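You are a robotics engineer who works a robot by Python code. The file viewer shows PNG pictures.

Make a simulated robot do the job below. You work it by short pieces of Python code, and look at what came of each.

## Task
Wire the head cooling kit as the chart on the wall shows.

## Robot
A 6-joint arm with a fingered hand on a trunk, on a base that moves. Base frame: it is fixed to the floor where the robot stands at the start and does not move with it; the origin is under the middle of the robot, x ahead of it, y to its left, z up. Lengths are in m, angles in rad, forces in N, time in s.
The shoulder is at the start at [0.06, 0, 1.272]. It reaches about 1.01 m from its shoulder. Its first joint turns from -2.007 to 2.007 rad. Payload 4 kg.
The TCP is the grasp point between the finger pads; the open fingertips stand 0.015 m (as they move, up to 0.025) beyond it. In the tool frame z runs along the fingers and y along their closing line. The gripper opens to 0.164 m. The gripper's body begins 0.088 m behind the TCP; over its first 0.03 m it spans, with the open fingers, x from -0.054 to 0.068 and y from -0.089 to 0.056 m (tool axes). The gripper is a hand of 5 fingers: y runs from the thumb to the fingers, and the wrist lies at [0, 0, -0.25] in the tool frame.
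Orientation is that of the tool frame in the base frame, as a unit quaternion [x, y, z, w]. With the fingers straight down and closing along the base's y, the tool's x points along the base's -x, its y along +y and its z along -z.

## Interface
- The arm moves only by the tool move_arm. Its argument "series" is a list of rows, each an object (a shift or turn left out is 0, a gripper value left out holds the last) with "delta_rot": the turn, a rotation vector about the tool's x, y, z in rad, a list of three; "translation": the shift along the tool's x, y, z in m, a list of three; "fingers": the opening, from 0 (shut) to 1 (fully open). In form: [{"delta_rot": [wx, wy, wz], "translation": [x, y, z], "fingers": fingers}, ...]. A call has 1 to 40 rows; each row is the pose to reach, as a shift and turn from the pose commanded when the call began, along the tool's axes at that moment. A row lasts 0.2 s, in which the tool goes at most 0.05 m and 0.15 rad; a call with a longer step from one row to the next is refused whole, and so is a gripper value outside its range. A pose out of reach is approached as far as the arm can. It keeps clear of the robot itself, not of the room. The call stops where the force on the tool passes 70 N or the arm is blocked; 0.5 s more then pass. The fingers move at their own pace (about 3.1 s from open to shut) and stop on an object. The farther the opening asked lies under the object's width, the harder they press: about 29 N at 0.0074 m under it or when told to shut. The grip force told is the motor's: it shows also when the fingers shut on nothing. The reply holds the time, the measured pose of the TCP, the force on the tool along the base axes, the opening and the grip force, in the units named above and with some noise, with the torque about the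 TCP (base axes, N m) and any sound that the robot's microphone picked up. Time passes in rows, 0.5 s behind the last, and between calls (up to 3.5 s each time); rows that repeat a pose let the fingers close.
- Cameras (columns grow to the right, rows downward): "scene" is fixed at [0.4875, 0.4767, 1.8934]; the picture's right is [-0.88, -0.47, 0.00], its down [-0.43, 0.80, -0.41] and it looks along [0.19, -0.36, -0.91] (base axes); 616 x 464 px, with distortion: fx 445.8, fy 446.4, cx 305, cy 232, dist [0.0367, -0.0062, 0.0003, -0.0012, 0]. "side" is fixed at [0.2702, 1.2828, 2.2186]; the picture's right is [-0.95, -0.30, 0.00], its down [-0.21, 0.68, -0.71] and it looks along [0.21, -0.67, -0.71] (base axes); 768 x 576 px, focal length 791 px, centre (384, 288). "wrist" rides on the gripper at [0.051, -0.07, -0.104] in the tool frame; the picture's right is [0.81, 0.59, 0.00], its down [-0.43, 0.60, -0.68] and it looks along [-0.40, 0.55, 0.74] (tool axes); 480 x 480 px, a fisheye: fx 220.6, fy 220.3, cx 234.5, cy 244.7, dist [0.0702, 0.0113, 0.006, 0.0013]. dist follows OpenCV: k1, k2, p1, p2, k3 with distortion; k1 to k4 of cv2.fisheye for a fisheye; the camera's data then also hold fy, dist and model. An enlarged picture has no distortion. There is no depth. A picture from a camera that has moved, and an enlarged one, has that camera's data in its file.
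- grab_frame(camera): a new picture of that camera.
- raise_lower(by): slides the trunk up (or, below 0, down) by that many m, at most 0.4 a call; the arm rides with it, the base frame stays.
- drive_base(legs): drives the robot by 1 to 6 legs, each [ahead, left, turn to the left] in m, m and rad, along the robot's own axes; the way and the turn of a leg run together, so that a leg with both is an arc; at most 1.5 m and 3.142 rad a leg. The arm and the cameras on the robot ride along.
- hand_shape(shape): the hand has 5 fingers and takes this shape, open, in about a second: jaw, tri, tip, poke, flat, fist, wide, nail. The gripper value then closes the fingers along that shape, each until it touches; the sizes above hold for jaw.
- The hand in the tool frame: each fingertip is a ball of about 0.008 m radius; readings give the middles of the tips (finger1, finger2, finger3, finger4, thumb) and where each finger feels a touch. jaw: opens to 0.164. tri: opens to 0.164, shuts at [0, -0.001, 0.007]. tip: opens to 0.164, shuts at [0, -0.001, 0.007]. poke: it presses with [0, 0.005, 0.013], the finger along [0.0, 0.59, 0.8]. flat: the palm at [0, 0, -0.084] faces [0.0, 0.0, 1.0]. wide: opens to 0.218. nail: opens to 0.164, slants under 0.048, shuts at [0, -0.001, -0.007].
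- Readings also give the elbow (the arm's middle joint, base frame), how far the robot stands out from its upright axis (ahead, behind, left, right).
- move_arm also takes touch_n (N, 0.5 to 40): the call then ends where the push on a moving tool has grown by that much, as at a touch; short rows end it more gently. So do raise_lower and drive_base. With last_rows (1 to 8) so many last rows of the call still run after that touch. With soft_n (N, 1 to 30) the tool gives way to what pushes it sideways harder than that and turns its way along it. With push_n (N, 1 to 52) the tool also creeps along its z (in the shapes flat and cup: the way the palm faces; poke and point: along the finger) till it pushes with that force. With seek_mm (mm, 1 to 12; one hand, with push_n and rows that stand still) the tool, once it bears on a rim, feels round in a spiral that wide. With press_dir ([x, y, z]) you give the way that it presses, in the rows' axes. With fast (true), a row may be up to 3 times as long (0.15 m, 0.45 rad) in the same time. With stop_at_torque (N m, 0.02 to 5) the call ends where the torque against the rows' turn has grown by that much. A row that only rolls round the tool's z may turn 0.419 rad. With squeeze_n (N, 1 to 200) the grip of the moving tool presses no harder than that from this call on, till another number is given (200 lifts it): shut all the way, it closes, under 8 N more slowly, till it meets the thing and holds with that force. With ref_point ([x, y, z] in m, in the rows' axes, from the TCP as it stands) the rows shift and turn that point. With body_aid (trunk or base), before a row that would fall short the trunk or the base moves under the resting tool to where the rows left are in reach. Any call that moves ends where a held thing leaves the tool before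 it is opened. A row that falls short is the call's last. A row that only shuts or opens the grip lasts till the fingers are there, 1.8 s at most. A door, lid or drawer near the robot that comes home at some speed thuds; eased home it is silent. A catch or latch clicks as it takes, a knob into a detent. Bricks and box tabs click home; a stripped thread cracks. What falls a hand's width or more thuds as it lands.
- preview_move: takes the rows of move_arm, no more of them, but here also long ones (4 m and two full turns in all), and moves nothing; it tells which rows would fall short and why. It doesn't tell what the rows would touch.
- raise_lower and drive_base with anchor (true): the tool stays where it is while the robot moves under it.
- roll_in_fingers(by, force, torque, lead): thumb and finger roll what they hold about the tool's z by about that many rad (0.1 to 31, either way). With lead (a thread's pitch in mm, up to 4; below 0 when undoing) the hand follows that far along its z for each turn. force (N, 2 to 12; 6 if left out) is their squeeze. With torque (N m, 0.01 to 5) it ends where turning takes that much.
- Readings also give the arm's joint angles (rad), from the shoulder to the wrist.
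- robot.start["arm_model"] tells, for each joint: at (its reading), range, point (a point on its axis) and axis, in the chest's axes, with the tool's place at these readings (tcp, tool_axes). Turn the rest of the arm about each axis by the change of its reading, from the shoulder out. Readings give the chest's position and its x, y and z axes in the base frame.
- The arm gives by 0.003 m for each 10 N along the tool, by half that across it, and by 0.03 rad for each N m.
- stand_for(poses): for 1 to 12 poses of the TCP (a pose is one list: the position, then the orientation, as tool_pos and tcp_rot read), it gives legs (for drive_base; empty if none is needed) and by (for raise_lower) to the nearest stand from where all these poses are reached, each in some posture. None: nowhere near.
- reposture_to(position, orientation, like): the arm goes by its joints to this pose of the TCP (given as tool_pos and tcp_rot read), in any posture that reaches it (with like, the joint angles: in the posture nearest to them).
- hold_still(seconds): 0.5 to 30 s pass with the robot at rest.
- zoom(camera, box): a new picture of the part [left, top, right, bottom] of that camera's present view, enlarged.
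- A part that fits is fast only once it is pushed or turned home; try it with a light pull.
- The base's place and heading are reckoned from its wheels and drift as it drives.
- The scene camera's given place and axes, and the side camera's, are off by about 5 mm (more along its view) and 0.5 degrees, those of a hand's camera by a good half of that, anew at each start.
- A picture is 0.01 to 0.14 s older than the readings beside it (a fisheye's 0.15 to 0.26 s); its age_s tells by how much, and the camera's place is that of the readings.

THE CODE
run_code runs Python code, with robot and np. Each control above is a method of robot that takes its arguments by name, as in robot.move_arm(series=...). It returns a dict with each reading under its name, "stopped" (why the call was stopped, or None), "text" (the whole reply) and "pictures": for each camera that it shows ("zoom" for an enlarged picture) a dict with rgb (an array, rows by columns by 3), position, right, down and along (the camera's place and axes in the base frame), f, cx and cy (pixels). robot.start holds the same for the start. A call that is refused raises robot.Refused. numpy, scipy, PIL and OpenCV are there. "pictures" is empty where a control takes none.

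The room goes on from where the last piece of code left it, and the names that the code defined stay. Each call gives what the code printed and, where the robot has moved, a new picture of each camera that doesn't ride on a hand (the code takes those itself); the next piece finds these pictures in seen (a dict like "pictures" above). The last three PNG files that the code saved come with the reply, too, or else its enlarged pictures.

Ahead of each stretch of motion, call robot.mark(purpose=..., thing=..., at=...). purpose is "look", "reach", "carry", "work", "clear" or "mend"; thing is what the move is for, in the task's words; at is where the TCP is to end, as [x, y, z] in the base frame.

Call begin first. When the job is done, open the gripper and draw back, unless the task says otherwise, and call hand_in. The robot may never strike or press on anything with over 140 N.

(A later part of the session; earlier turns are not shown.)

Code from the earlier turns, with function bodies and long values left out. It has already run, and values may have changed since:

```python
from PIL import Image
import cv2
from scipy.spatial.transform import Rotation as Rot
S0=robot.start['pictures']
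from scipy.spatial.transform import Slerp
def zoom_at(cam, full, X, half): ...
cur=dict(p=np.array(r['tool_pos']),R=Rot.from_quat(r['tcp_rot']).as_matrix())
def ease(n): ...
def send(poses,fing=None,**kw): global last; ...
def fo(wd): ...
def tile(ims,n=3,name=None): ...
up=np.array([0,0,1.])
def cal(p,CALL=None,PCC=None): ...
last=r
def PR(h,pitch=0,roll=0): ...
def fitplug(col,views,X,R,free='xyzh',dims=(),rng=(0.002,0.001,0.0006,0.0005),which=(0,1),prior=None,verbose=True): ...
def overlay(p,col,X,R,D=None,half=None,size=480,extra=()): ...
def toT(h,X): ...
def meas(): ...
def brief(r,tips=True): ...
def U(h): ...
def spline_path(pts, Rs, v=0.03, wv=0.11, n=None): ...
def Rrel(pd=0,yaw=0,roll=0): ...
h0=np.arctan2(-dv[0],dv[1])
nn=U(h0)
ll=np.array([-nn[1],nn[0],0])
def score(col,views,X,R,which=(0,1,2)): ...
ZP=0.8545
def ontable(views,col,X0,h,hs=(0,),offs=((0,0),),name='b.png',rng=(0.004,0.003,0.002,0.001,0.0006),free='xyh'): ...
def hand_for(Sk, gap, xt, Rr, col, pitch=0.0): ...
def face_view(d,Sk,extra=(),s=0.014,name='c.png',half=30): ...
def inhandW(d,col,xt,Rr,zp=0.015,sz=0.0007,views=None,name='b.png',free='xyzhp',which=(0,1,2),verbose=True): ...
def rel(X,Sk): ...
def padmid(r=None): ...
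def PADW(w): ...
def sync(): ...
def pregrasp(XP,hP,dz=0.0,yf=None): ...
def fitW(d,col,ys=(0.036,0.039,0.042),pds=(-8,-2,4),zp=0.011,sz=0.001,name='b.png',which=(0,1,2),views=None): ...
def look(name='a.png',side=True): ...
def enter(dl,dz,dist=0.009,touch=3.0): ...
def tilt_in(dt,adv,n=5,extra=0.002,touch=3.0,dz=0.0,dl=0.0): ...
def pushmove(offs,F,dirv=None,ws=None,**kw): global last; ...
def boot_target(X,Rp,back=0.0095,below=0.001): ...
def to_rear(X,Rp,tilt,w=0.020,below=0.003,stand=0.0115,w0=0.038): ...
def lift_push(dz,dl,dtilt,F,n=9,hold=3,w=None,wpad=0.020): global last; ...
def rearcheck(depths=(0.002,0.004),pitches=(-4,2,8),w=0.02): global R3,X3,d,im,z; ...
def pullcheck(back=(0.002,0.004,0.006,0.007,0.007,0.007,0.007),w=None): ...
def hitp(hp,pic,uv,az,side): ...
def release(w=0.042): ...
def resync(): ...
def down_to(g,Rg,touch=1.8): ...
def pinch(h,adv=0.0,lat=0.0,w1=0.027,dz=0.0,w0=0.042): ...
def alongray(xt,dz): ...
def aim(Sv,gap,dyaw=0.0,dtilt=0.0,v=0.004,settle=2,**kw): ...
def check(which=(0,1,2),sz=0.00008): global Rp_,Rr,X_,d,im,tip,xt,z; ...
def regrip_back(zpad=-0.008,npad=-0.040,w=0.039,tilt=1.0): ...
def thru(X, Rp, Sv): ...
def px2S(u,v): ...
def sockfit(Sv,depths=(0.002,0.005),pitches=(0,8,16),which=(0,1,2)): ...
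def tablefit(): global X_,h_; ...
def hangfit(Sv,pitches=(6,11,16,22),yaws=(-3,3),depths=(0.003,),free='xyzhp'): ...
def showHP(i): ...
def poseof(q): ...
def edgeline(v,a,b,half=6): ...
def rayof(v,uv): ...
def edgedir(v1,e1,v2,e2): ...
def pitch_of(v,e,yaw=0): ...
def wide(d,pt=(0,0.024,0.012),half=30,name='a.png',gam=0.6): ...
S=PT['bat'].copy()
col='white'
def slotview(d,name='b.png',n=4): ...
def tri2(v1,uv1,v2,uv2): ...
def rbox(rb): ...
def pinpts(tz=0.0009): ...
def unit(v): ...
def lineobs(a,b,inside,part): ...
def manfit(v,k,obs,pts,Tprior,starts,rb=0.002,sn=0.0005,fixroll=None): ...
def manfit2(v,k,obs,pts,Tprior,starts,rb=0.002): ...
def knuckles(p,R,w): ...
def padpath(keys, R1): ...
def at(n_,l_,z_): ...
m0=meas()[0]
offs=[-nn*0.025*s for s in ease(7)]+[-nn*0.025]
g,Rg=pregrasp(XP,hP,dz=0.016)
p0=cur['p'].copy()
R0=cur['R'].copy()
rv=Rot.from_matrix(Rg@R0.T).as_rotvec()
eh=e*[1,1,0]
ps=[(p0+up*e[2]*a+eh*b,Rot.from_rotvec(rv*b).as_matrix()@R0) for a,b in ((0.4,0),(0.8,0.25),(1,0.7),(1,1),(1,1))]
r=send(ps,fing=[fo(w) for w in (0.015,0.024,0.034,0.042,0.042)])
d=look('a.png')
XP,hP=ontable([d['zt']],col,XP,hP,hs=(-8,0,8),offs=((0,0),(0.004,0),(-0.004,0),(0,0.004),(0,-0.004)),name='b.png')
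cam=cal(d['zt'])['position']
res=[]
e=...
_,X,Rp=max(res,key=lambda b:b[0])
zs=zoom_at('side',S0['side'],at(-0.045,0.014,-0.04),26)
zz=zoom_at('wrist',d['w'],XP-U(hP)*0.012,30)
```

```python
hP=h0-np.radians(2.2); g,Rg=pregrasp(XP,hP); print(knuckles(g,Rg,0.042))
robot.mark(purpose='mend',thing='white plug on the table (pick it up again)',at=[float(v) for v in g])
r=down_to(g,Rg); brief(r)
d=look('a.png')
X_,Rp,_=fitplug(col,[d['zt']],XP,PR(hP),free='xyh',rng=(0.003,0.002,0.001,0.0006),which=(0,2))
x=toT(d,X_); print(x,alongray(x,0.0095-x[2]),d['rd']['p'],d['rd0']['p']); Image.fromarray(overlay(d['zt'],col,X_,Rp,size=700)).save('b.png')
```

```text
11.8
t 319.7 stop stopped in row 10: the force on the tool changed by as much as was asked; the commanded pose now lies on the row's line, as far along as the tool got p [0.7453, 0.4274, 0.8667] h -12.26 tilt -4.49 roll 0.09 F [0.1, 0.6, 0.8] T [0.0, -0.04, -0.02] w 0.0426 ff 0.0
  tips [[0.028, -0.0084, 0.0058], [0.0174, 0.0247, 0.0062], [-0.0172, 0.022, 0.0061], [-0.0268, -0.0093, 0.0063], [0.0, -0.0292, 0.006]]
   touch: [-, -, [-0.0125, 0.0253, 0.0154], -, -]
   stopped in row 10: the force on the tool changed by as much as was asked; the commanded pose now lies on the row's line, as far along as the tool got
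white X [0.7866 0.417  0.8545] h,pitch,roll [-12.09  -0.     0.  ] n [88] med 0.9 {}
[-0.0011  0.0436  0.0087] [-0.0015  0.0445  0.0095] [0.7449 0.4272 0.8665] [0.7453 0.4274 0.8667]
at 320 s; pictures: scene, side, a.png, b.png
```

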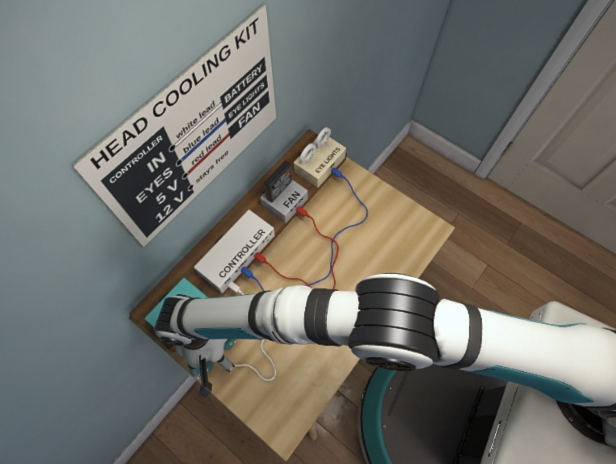

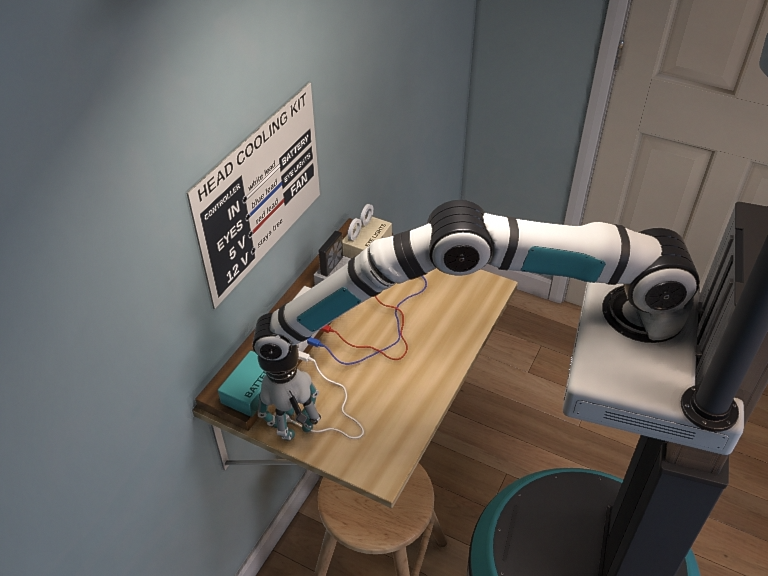

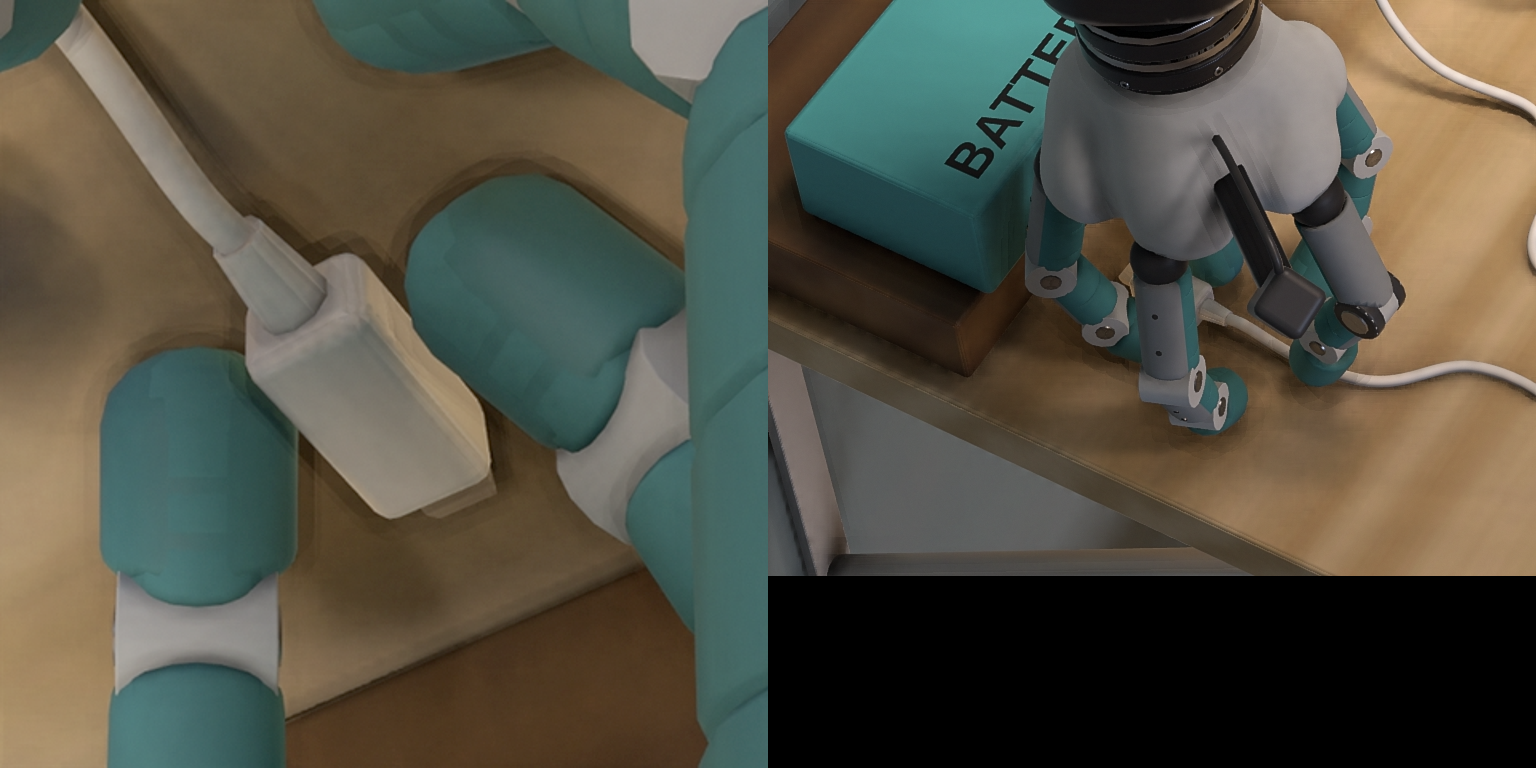

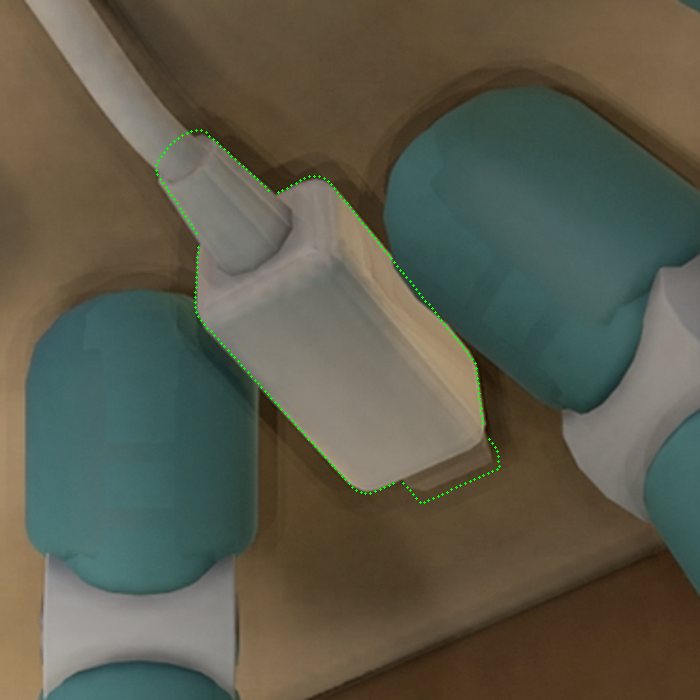

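```python
hP=np.radians(-12.1)
robot.mark(purpose='mend',thing='white plug on the table (pinch)',at=[float(v) for v in meas()[0]])
c0=cur['p'].copy(); R0=cur['R'].copy(); o=U(hP)*-0.0003+np.cross(up,U(hP))*-0.0014+up*0.0008
ws=[0.042,0.042,0.0385,0.035,0.031,0.027,0.027]
r=send([(c0+o,R0) for w in ws],fing=[fo(w) for w in ws],squeeze_n=22); brief(r)
d=look('a.png')
for y in (0.038,0.041):
    o_=inhandW(d,col,np.array([0,y,0.0093]),Rrel(np.radians(-5),0),zp=0.0113,sz=0.0001,which=(0,2))
```

```text
t 322.3 stop None p [0.7441, 0.4247, 0.8698] h -12.26 tilt -4.49 roll 0.09 F [0.1, 0.2, 1.2] T [0.0, 0.0, -0.02] w 0.0263 ff 0.0
  tips [[0.0198, -0.007, 0.0067], [0.0149, 0.0194, 0.0075], [-0.0152, 0.0186, 0.0088], [-0.0197, -0.0073, 0.0066], [0.0001, -0.0251, 0.0077]]
   mean force: [0.08, -0.04, 0.23]
 in tool [0.0002 0.0399 0.0104] yaw -0.6 pitch down -2.4 | world hpr [-12.9  -2.    0.1] score 43.6
 in tool [0.0007 0.0391 0.0095] yaw -0.9 pitch down -1.4 | world hpr [-13.1  -3.1   0. ] score 44.0
at 322 s; pictures: scene, side, a.png, b.png
```

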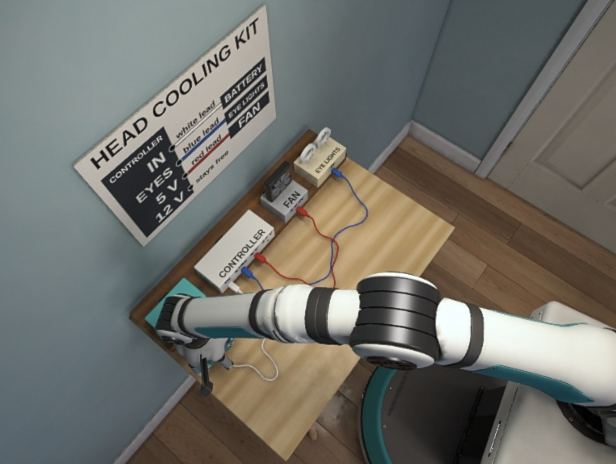

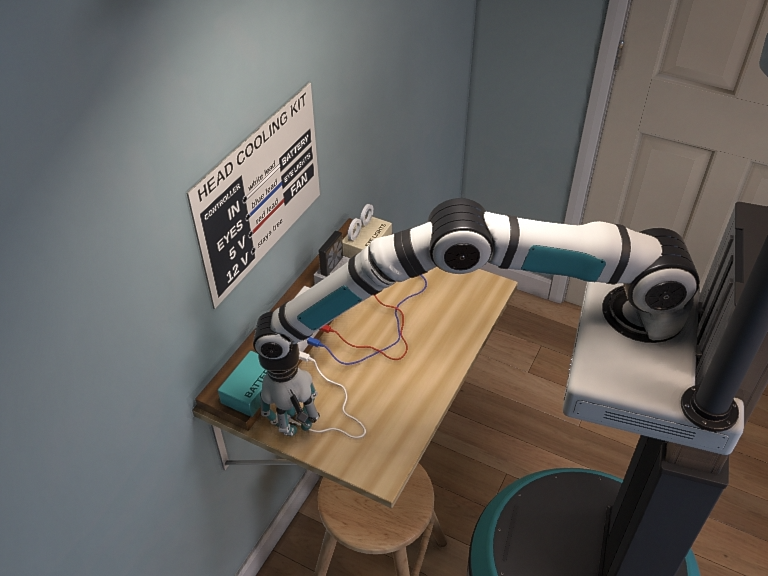

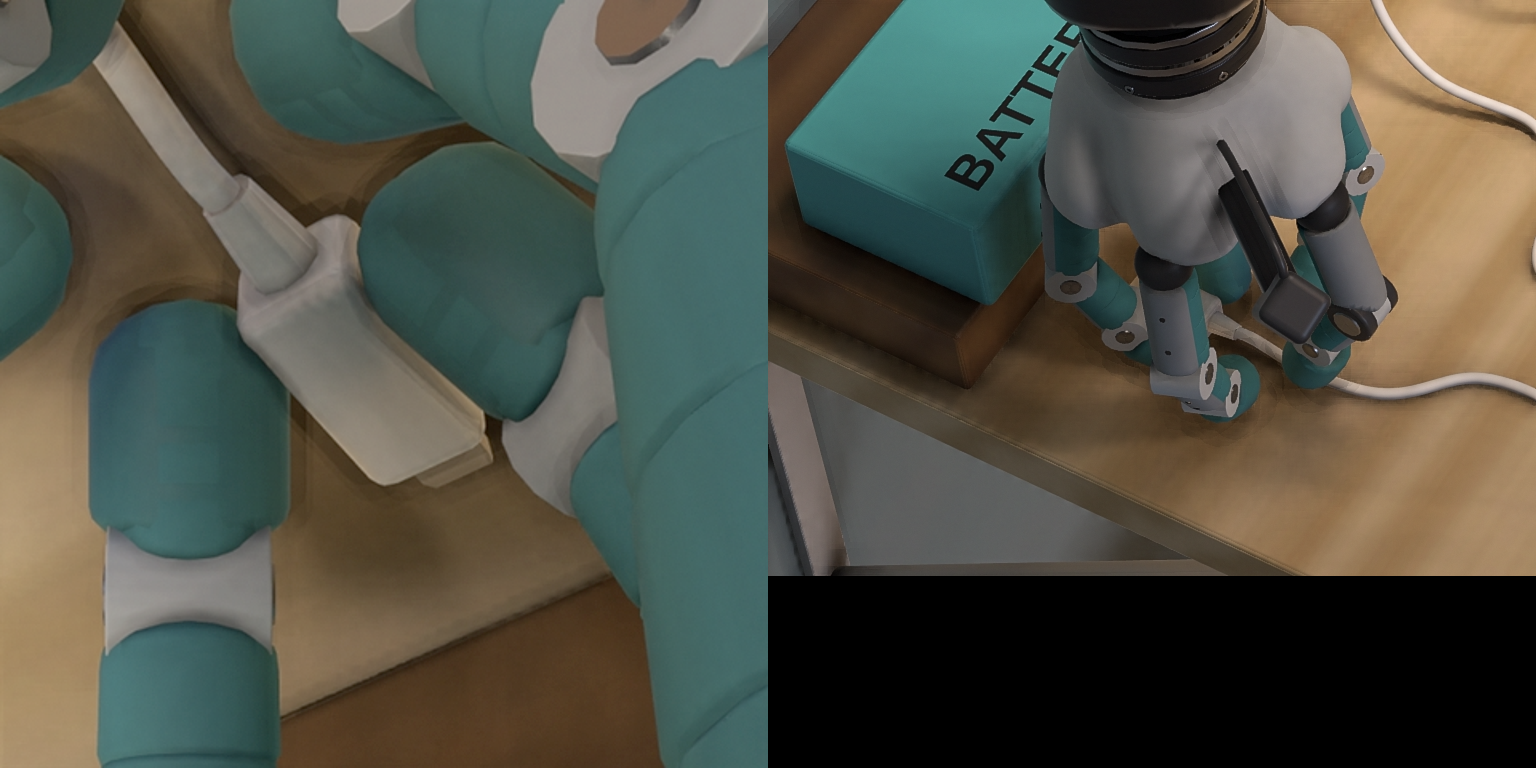

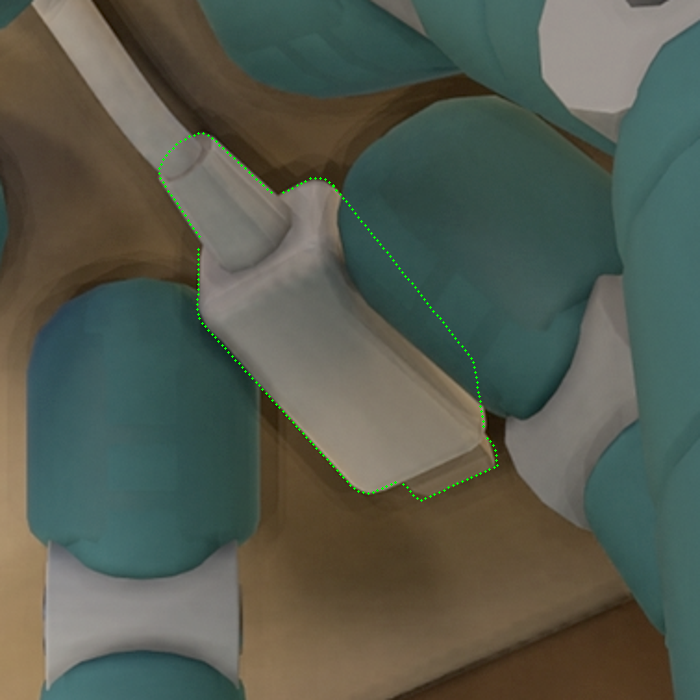

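```python
xt=np.array([0.0,0.0400,0.0095]); Rr=Rrel(np.radians(-5),0); pd=np.radians(-5)
Strue=at(-0.0032,0.0004,0.0013)
tgt,Rt=hand_for(Strue,0.005,xt,Rr,col,pitch=np.radians(5.5)-pd)
print(tgt,np.degrees(np.arcsin(Rt[2,1])),knuckles(tgt,Rt,0.027))
resync()
robot.mark(purpose='mend',thing='white lead, plug to BATTERY OUT',at=[float(v) for v in tgt])
p0=cur['p'].copy(); R0=cur['R'].copy(); e=tgt-p0; sl=Slerp([0,1],Rot.from_matrix(np.array([R0,Rt])))
a=p0+up*0.010; b=p0+e*[0.35,0.6,0.75]; c=tgt-nn*0.006
ps=spline_path([a,b,c,tgt],[sl(0.1).as_matrix(),sl(0.7).as_matrix(),Rt,Rt],v=0.006,wv=0.04); ps+=[ps[-1]]*2
print(len(ps),[knuckles(p_,R_,0.027) for p_,R_ in ps])
r=send(ps); brief(r)
d=look('a.png')
for y,pd_ in ((0.040,-5),(0.040,-2)):
    xt,Rr,X,Rp=inhandW(d,col,np.array([0,y,0.0098]),Rrel(np.radians(pd_),0),zp=0.0117,sz=0.0001,which=(0,2))
print('tip',rel(X+Rp[:,0]*0.0066,S))
z,im=face_view(d,S)
```

```text
[0.7594 0.4081 0.9012] 5.499999999999998 5.1
10 [np.float64(15.9), np.float64(16.2), np.float64(16.6), np.float64(15.0), np.float64(13.3), np.float64(11.8), np.float64(8.6), np.float64(5.1), np.float64(5.1), np.float64(5.1)]
t 325.0 stop None p [0.7599, 0.4079, 0.901] h -10.4 tilt 5.79 roll -0.04 F [-0.7, 0.2, 0.0] T [-0.03, -0.03, 0.02] w 0.0263 ff 0.0
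  tips [[0.0206, -0.0072, 0.0076], [0.0132, 0.0188, 0.0069], [-0.0131, 0.0182, 0.0067], [-0.0197, -0.0073, 0.0066], [-0.0003, -0.022, 0.0068]]
   mean force: [0.31, -0.16, 0.1]
   touch: [-, [0.0073, 0.0183, 0.007], [-0.0078, 0.0177, 0.0067], -, -]
 in tool [-0.0008  0.0394  0.0094] yaw -0.7 pitch down -6.0 | world hpr [-11.2  11.8   0.1] score 33.5
 in tool [-0.0008  0.0395  0.0095] yaw -0.7 pitch down -5.8 | world hpr [-11.3  11.6   0.2] score 32.5
tip [-0.008  -0.0006  0.0019]
at 325 s; pictures: scene, side, a.png, b.png, c.png
```

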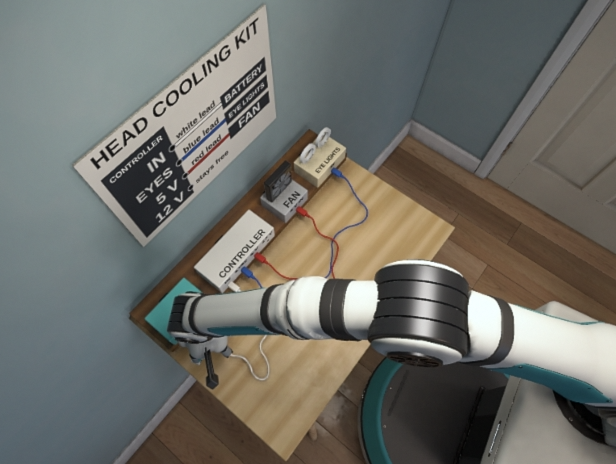

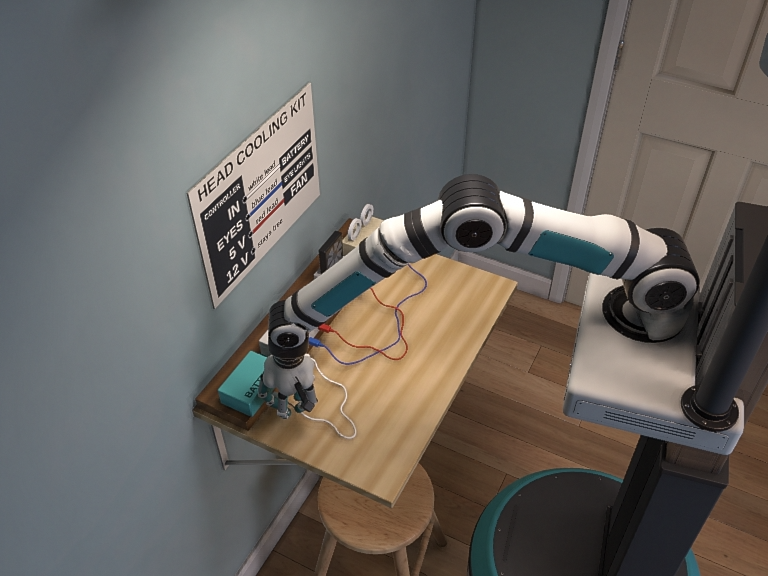

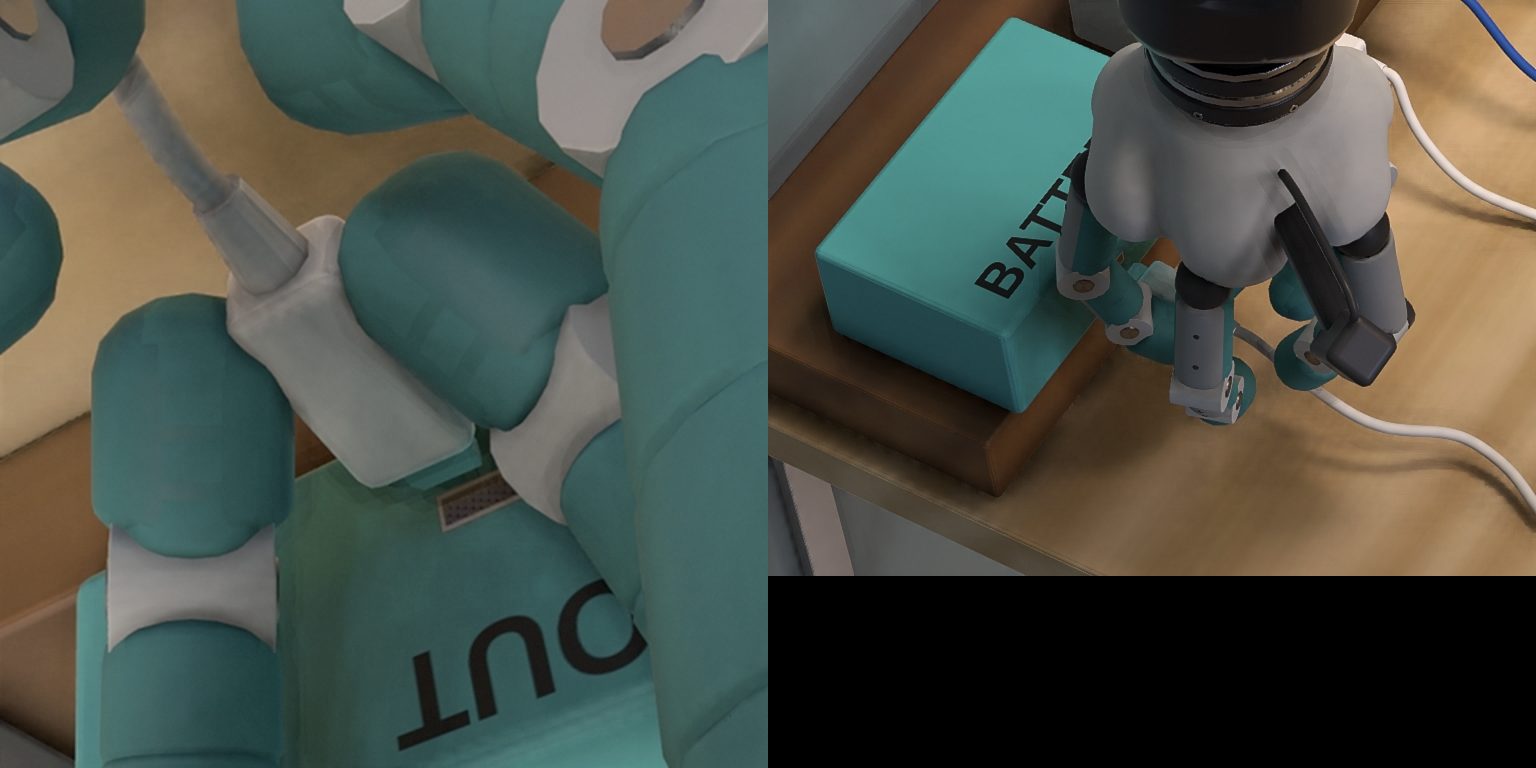

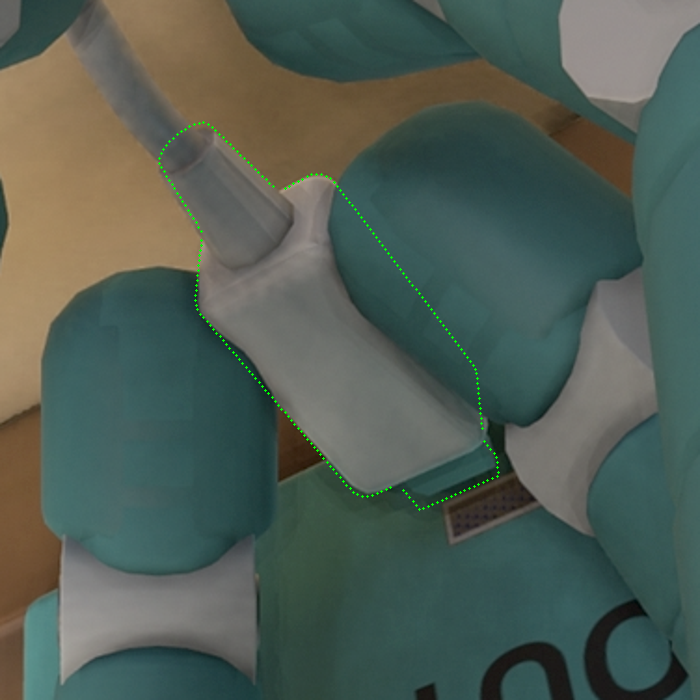

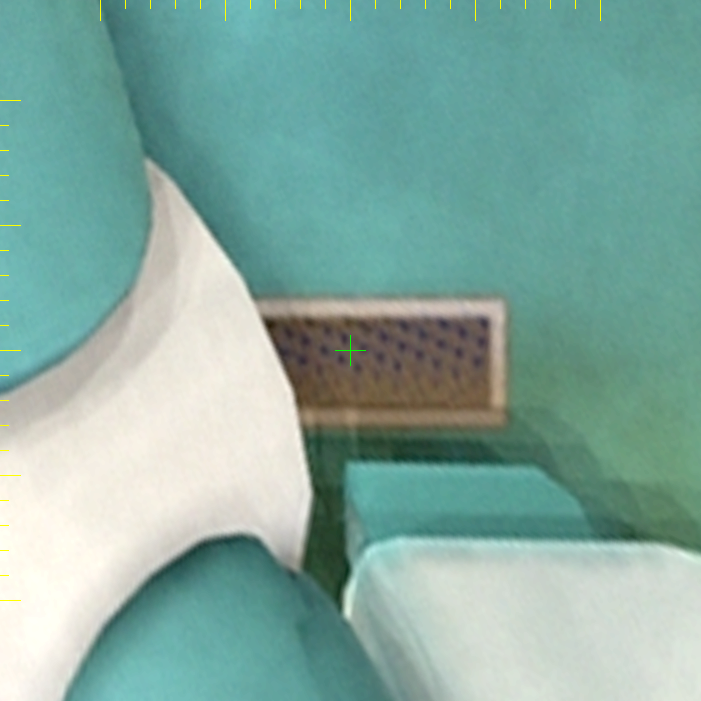

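```python
robot.mark(purpose='mend',thing='white plug to BATTERY OUT slot',at=[float(v) for v in meas()[0]+nn*0.0026])
c0=cur['p'].copy(); R0=cur['R'].copy(); m0=meas()[0]; o=nn*0.0026+up*0.00145+ll*0.0015
r=send([(c0+o*0.6,R0),(c0+o,R0),(c0+o,R0),(c0+o,R0)]); brief(r); print(rel(meas()[0],m0))
d=look('a.png'); z,im=face_view(d,S); slotview(d)
```

```text
t 326.3 stop None p [0.7627, 0.4075, 0.901] h -10.4 tilt 5.79 roll -0.04 F [0.6, 0.1, -0.2] T [0.0, 0.04, -0.01] w 0.0267 ff 0.1
  tips [[0.0206, -0.0072, 0.0076], [0.0132, 0.0188, 0.0069], [-0.0131, 0.0182, 0.0067], [-0.0197, -0.0073, 0.0066], [-0.0003, -0.022, 0.0068]]
   mean force: [-0.18, 0.12, -0.04]
   touch: [-, [0.0071, 0.0178, 0.0062], [-0.0072, 0.0177, 0.008], -, -]
[0.0028 0.0001 0.    ]
at 326 s; pictures: scene, side, a.png, c.png, b.png
```

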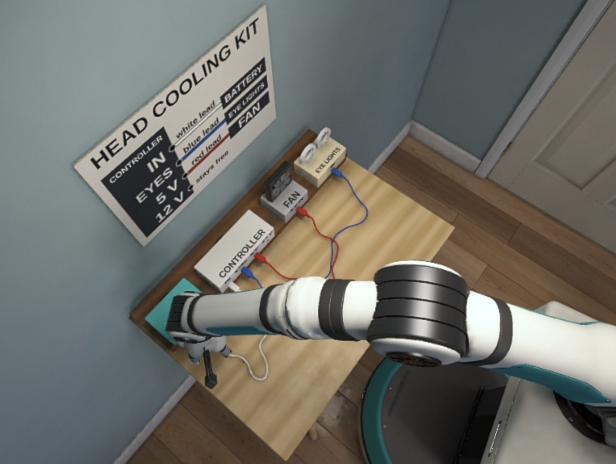

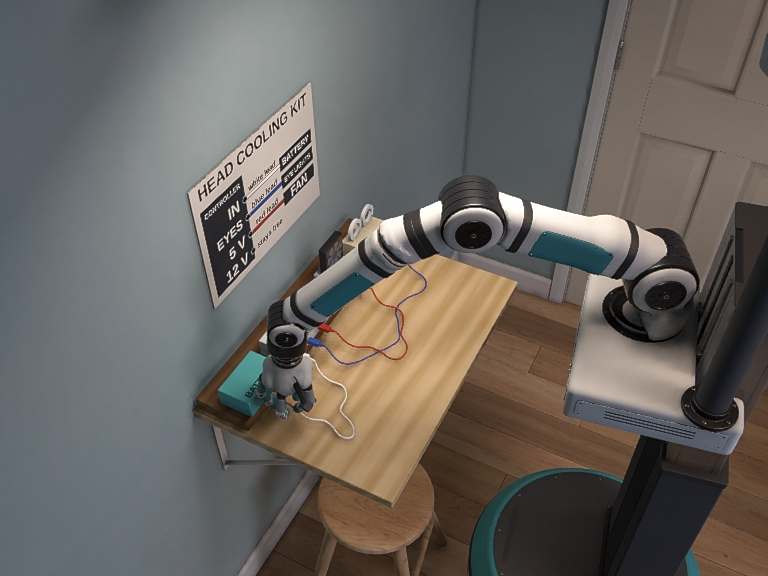

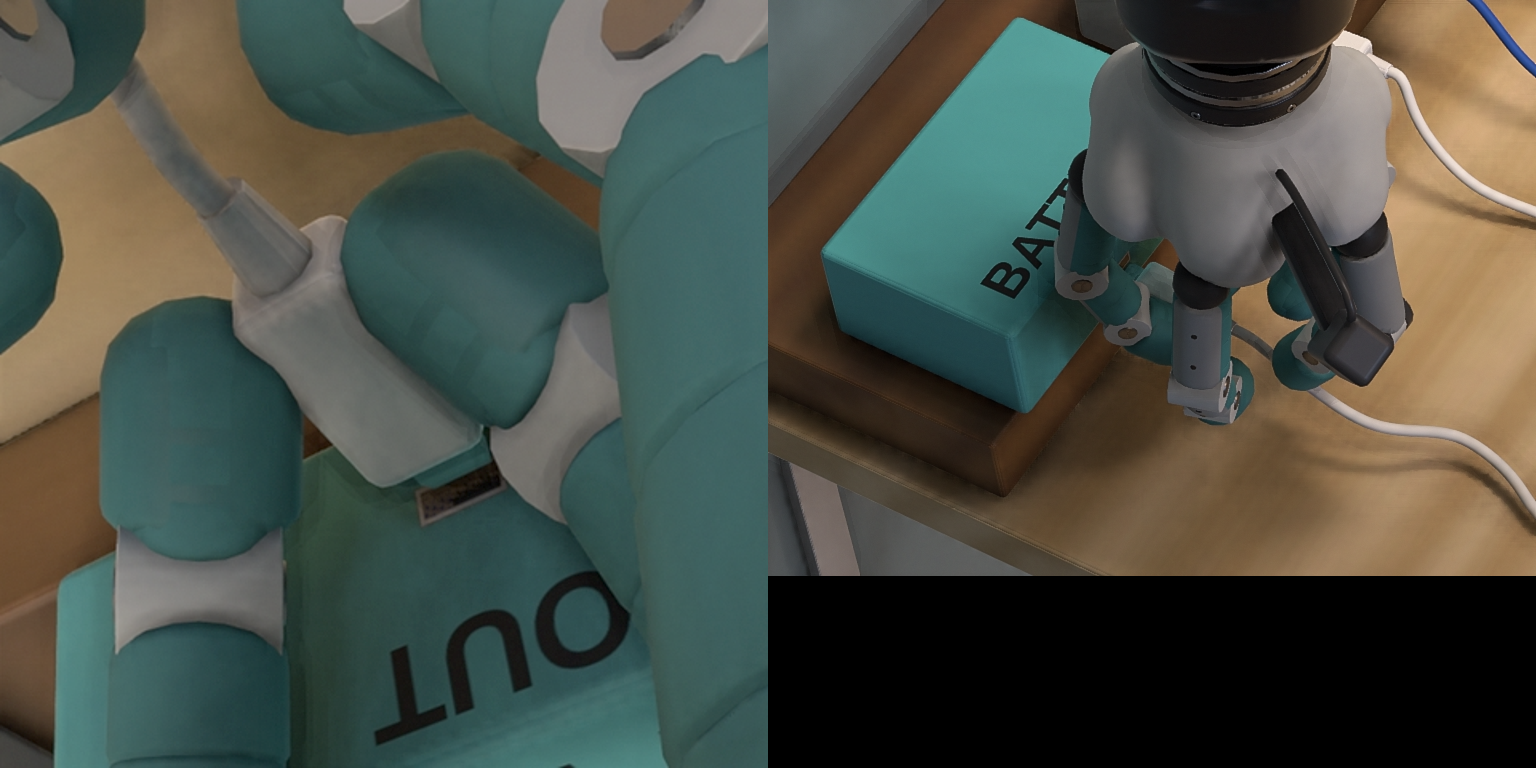

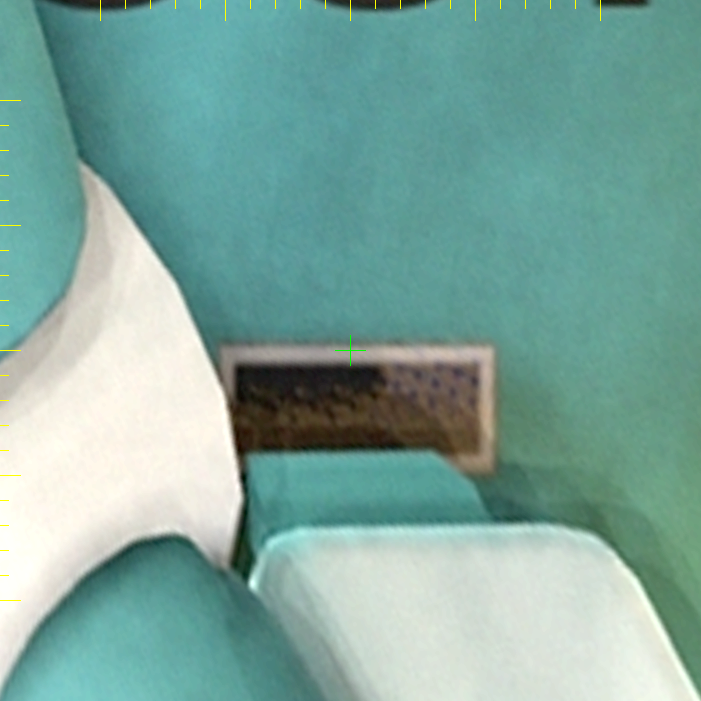

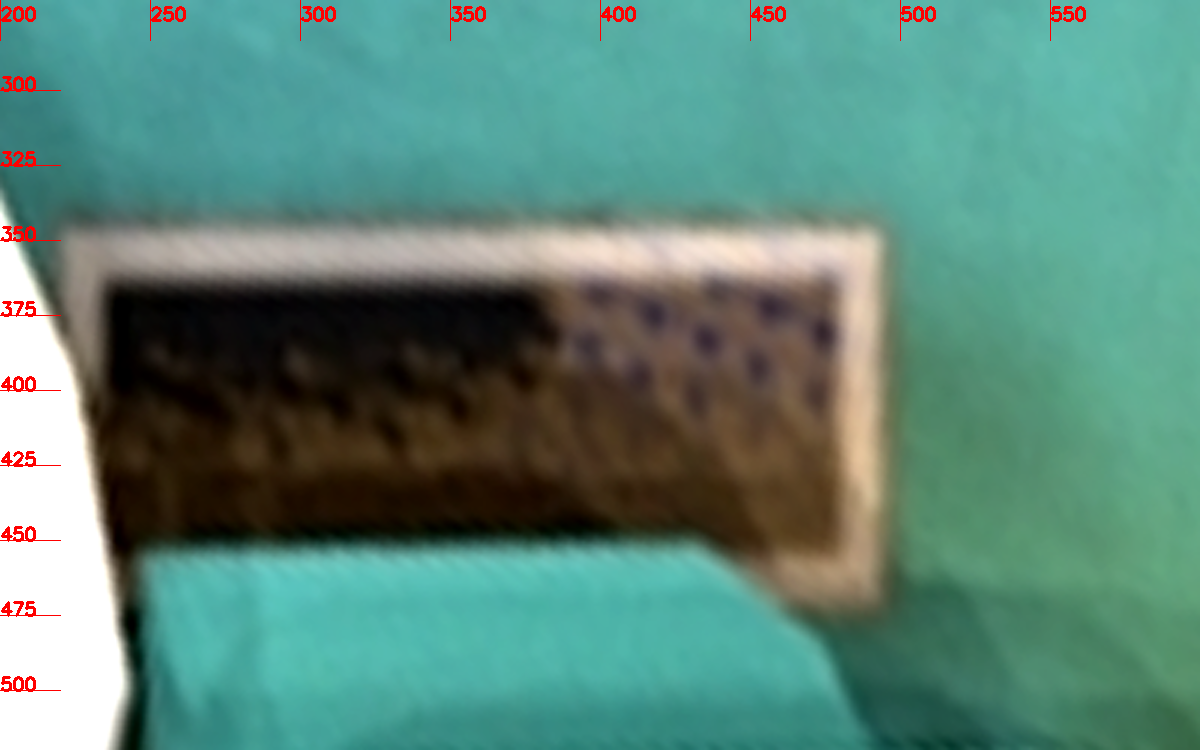

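```python
import inspect
d=look(); face_view(d,S)
p,R=meas(); print(knuckles(p,R,0.027)); brief(last)
```

```text
1.8
t 326.3 stop None p [0.7627, 0.4075, 0.901] h -10.4 tilt 5.79 roll -0.04 F [0.6, 0.1, -0.2] T [0.0, 0.04, -0.01] w 0.0267 ff 0.1
  tips [[0.0206, -0.0072, 0.0076], [0.0132, 0.0188, 0.0069], [-0.0131, 0.0182, 0.0067], [-0.0197, -0.0073, 0.0066], [-0.0003, -0.022, 0.0068]]
   mean force: [-0.18, 0.12, -0.04]
   touch: [-, [0.0071, 0.0178, 0.0062], [-0.0072, 0.0177, 0.008], -, -]
at 326 s; pictures: a.png, c.png
```

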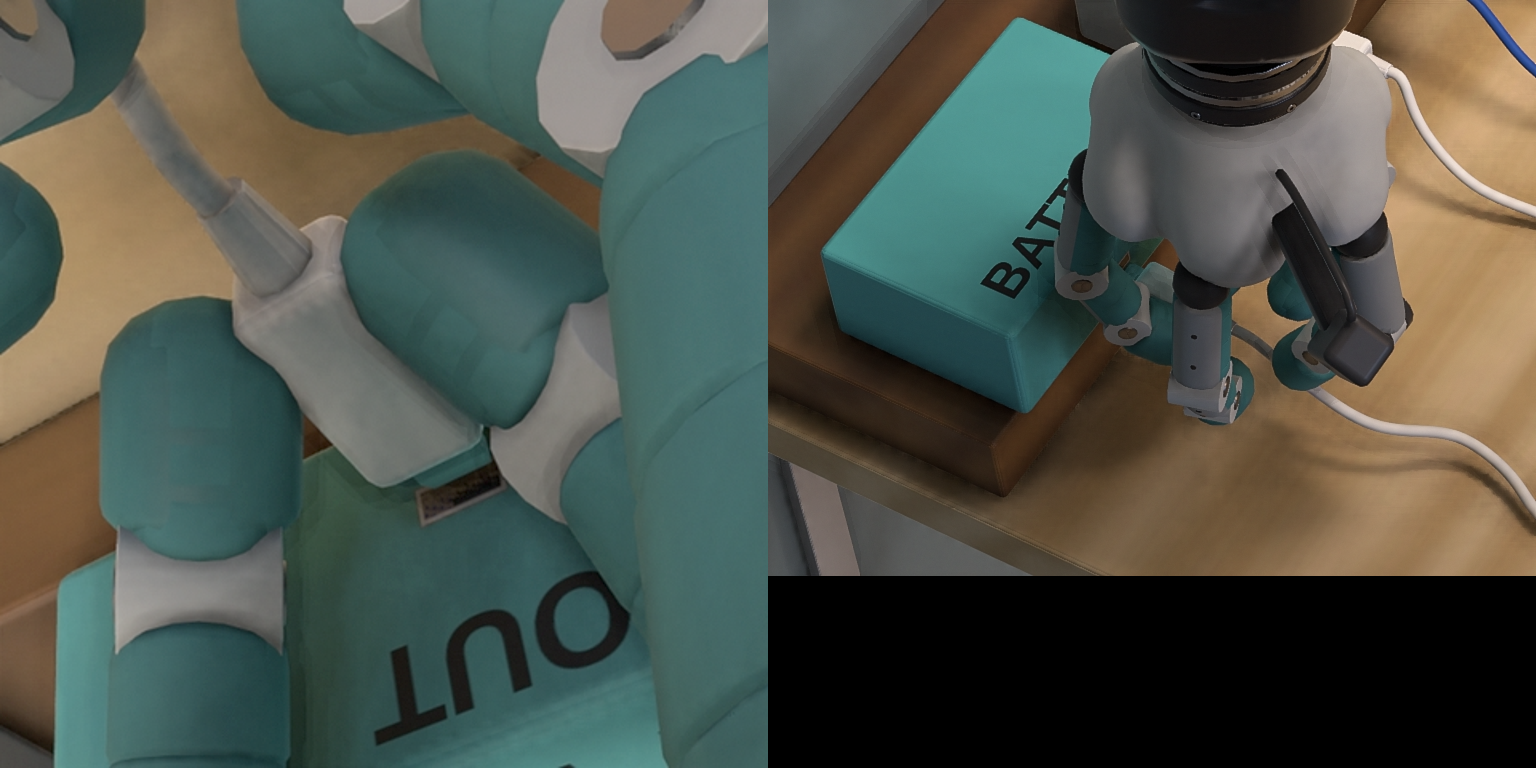

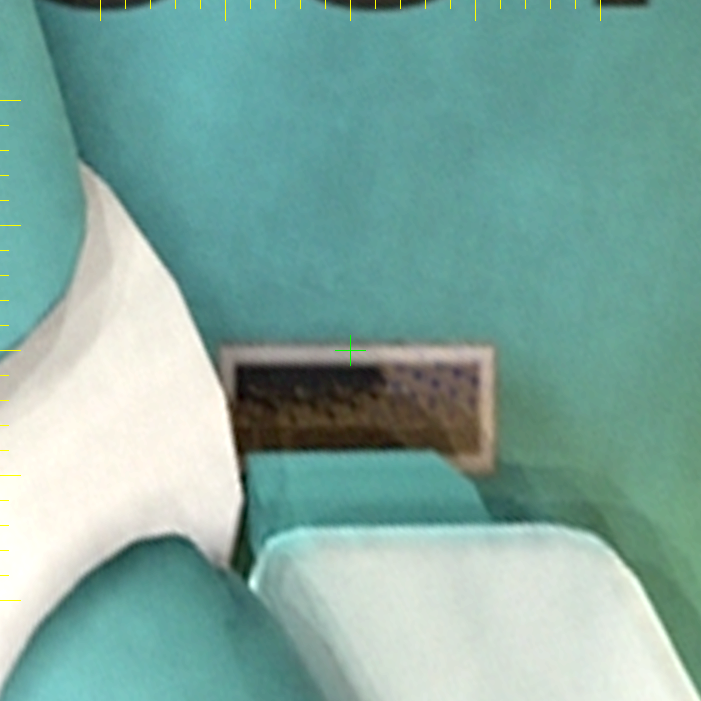

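```python
robot.mark(purpose="carry",thing="white plug into BATTERY OUT",at=[float(v) for v in cur['p']+nn*0.004+up*0.0012])
r=enter(-0.0007,0.0012,dist=0.007,touch=2.3); brief(r)
d=look(); face_view(d,S)
```

```text
advanced [0.0038 0.0014 0.0009]
t 328.7 stop stopped in row 8: the force on the tool changed by as much as was asked; the commanded pose now lies on the row's line, as far along as the tool got p [0.7667, 0.4082, 0.9019] h -10.4 tilt 5.79 roll -0.04 F [-1.4, 0.6, 0.0] T [0.0, 0.05, -0.02] w 0.0261 ff 0.0
  tips [[0.0206, -0.0072, 0.0076], [0.0126, 0.0168, 0.0067], [-0.0128, 0.0155, 0.0066], [-0.0197, -0.0073, 0.0066], [-0.0003, -0.022, 0.0068]]
   touch: [-, [0.0065, 0.0168, 0.0059], [-0.0076, 0.0159, 0.0065], -, -]
   stopped in row 8: the force on the tool changed by as much as was asked; the commanded pose now lies on the row's line, as far along as the tool got
at 329 s; pictures: scene, side, a.png, c.png
```

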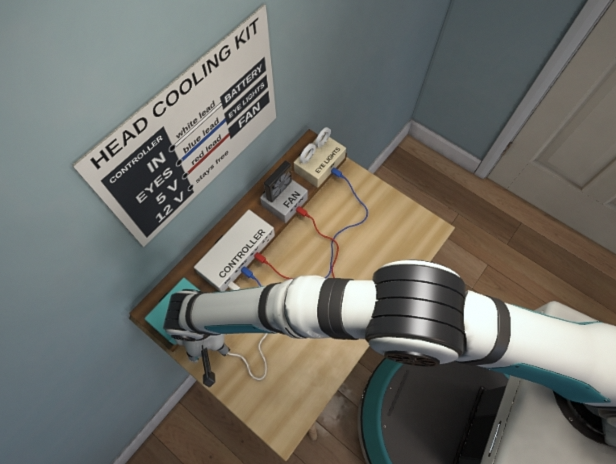

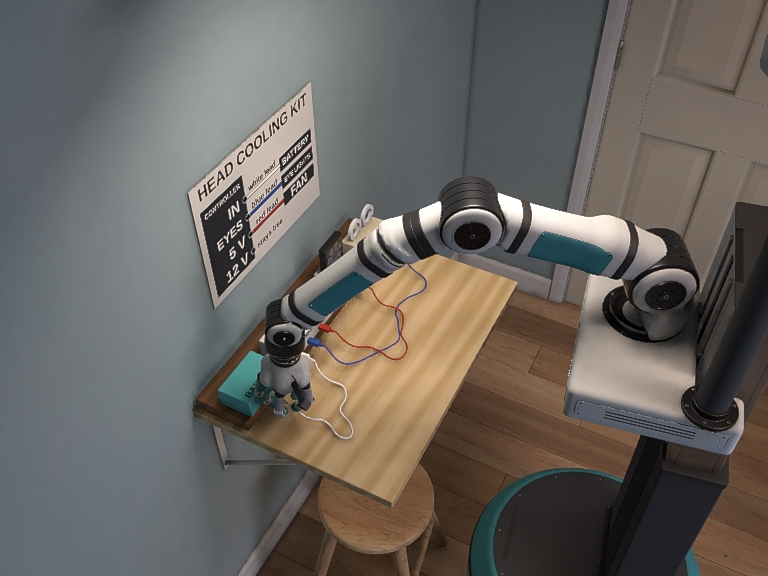

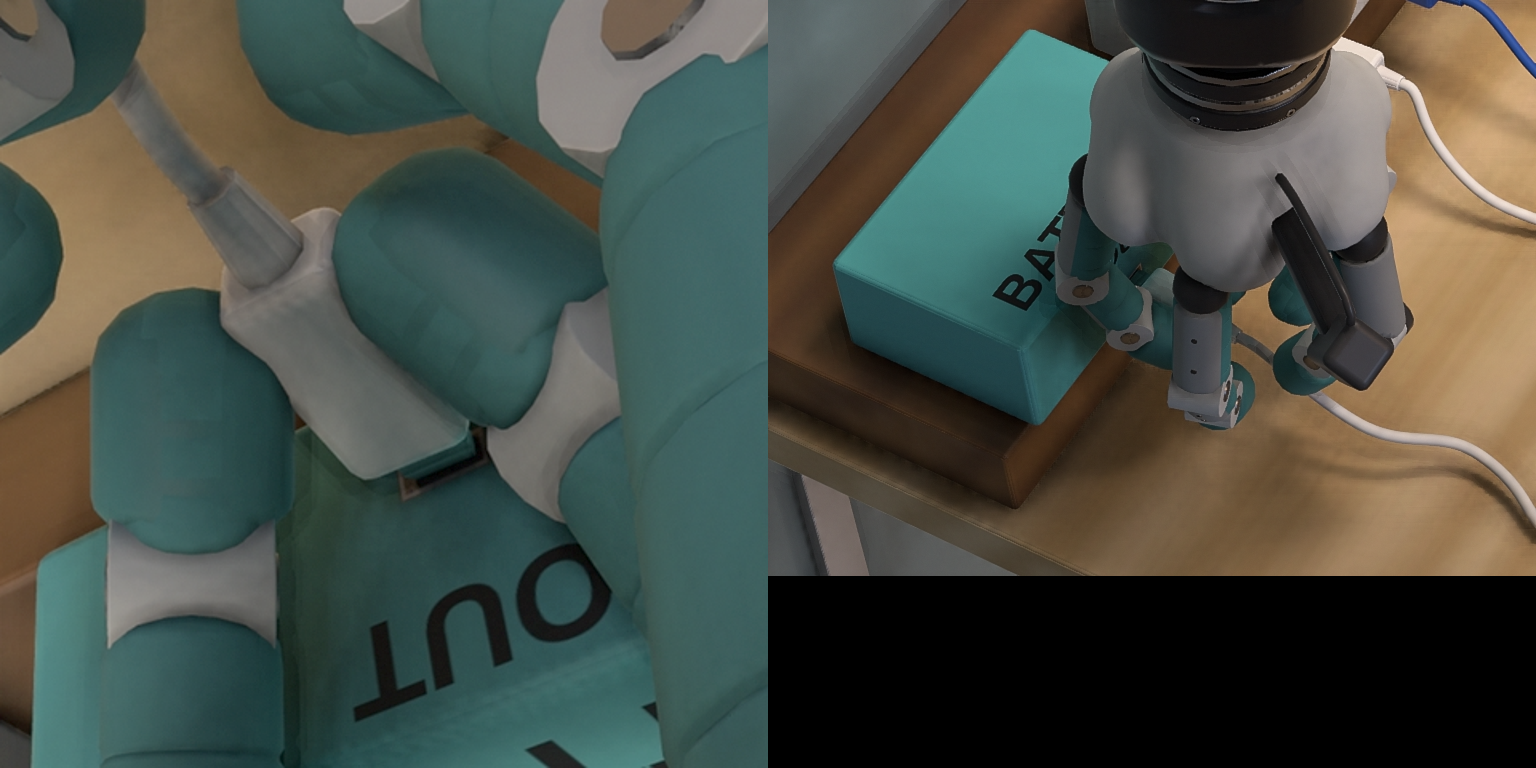

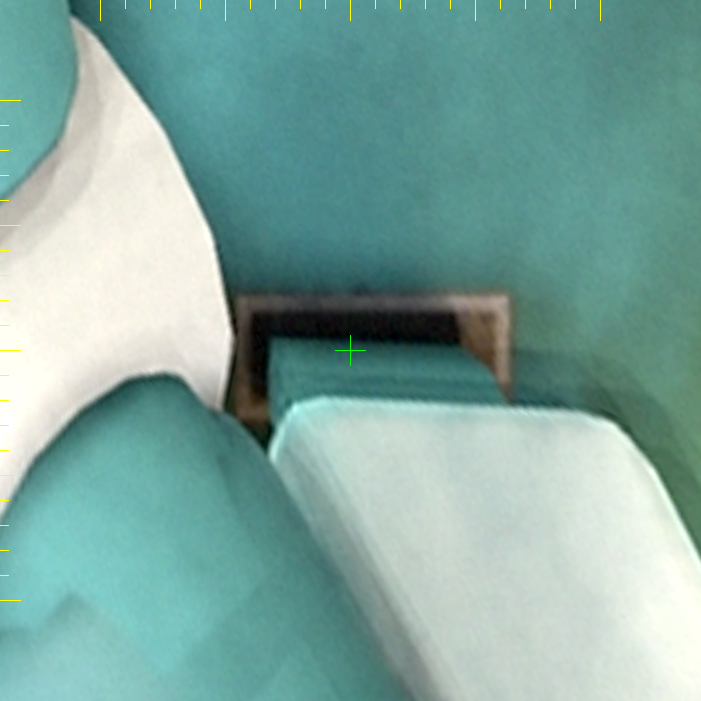

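```python
robot.mark(purpose="work",thing="white plug into BATTERY OUT",at=[float(v) for v in cur['p']+nn*0.002+up*0.003])
r=lift_push(0.004,0.0,np.radians(6),3.0,wpad=0.027); brief(r); print('pad',rel(padmid(),S))
d=look(); face_view(d,S)
xt,Rr,X,Rp=fitW(d,col,ys=(0.035,0.037,0.039),pds=(-4,2,8),zp=0.011)
```

```text
t 331.9 stop None p [0.7665, 0.4055, 0.9043] h -10.52 tilt 11.33 roll -0.02 F [-1.7, -0.2, -1.1] T [0.01, 0.09, -0.04] w 0.0271 ff 0.0
  tips [[0.0206, -0.0072, 0.0076], [0.0127, 0.0178, 0.0071], [-0.0121, 0.0185, 0.0072], [-0.0197, -0.0073, 0.0066], [-0.0004, -0.022, 0.0066]]
   mean force: [-2.38, 0.89, -1.12]
   touch: [-, [0.0061, 0.0181, 0.0072], [-0.0071, 0.0175, 0.0074], -, -]
pad [-0.0287 -0.0007  0.0054]
 score 23.3 in tool [0.0007 0.0347 0.0146] yaw -0.8 pitch down 12.3 | world hpr [-11.3  -0.7   0.1] tip [-0.0027  0.0011  0.0009]
 score 23.3 in tool [0.0007 0.0347 0.0146] yaw -0.8 pitch down 12.3 | world hpr [-11.3  -0.8   0.1] tip [-0.0027  0.0011  0.0008]
 score 27.6 in tool [0.0009 0.0348 0.0142] yaw -0.3 pitch down 11.3 | world hpr [-10.8   0.2  -0.1] tip [-0.0026  0.0013  0.0013]
at 332 s; pictures: scene, side, a.png, c.png, b.png
```

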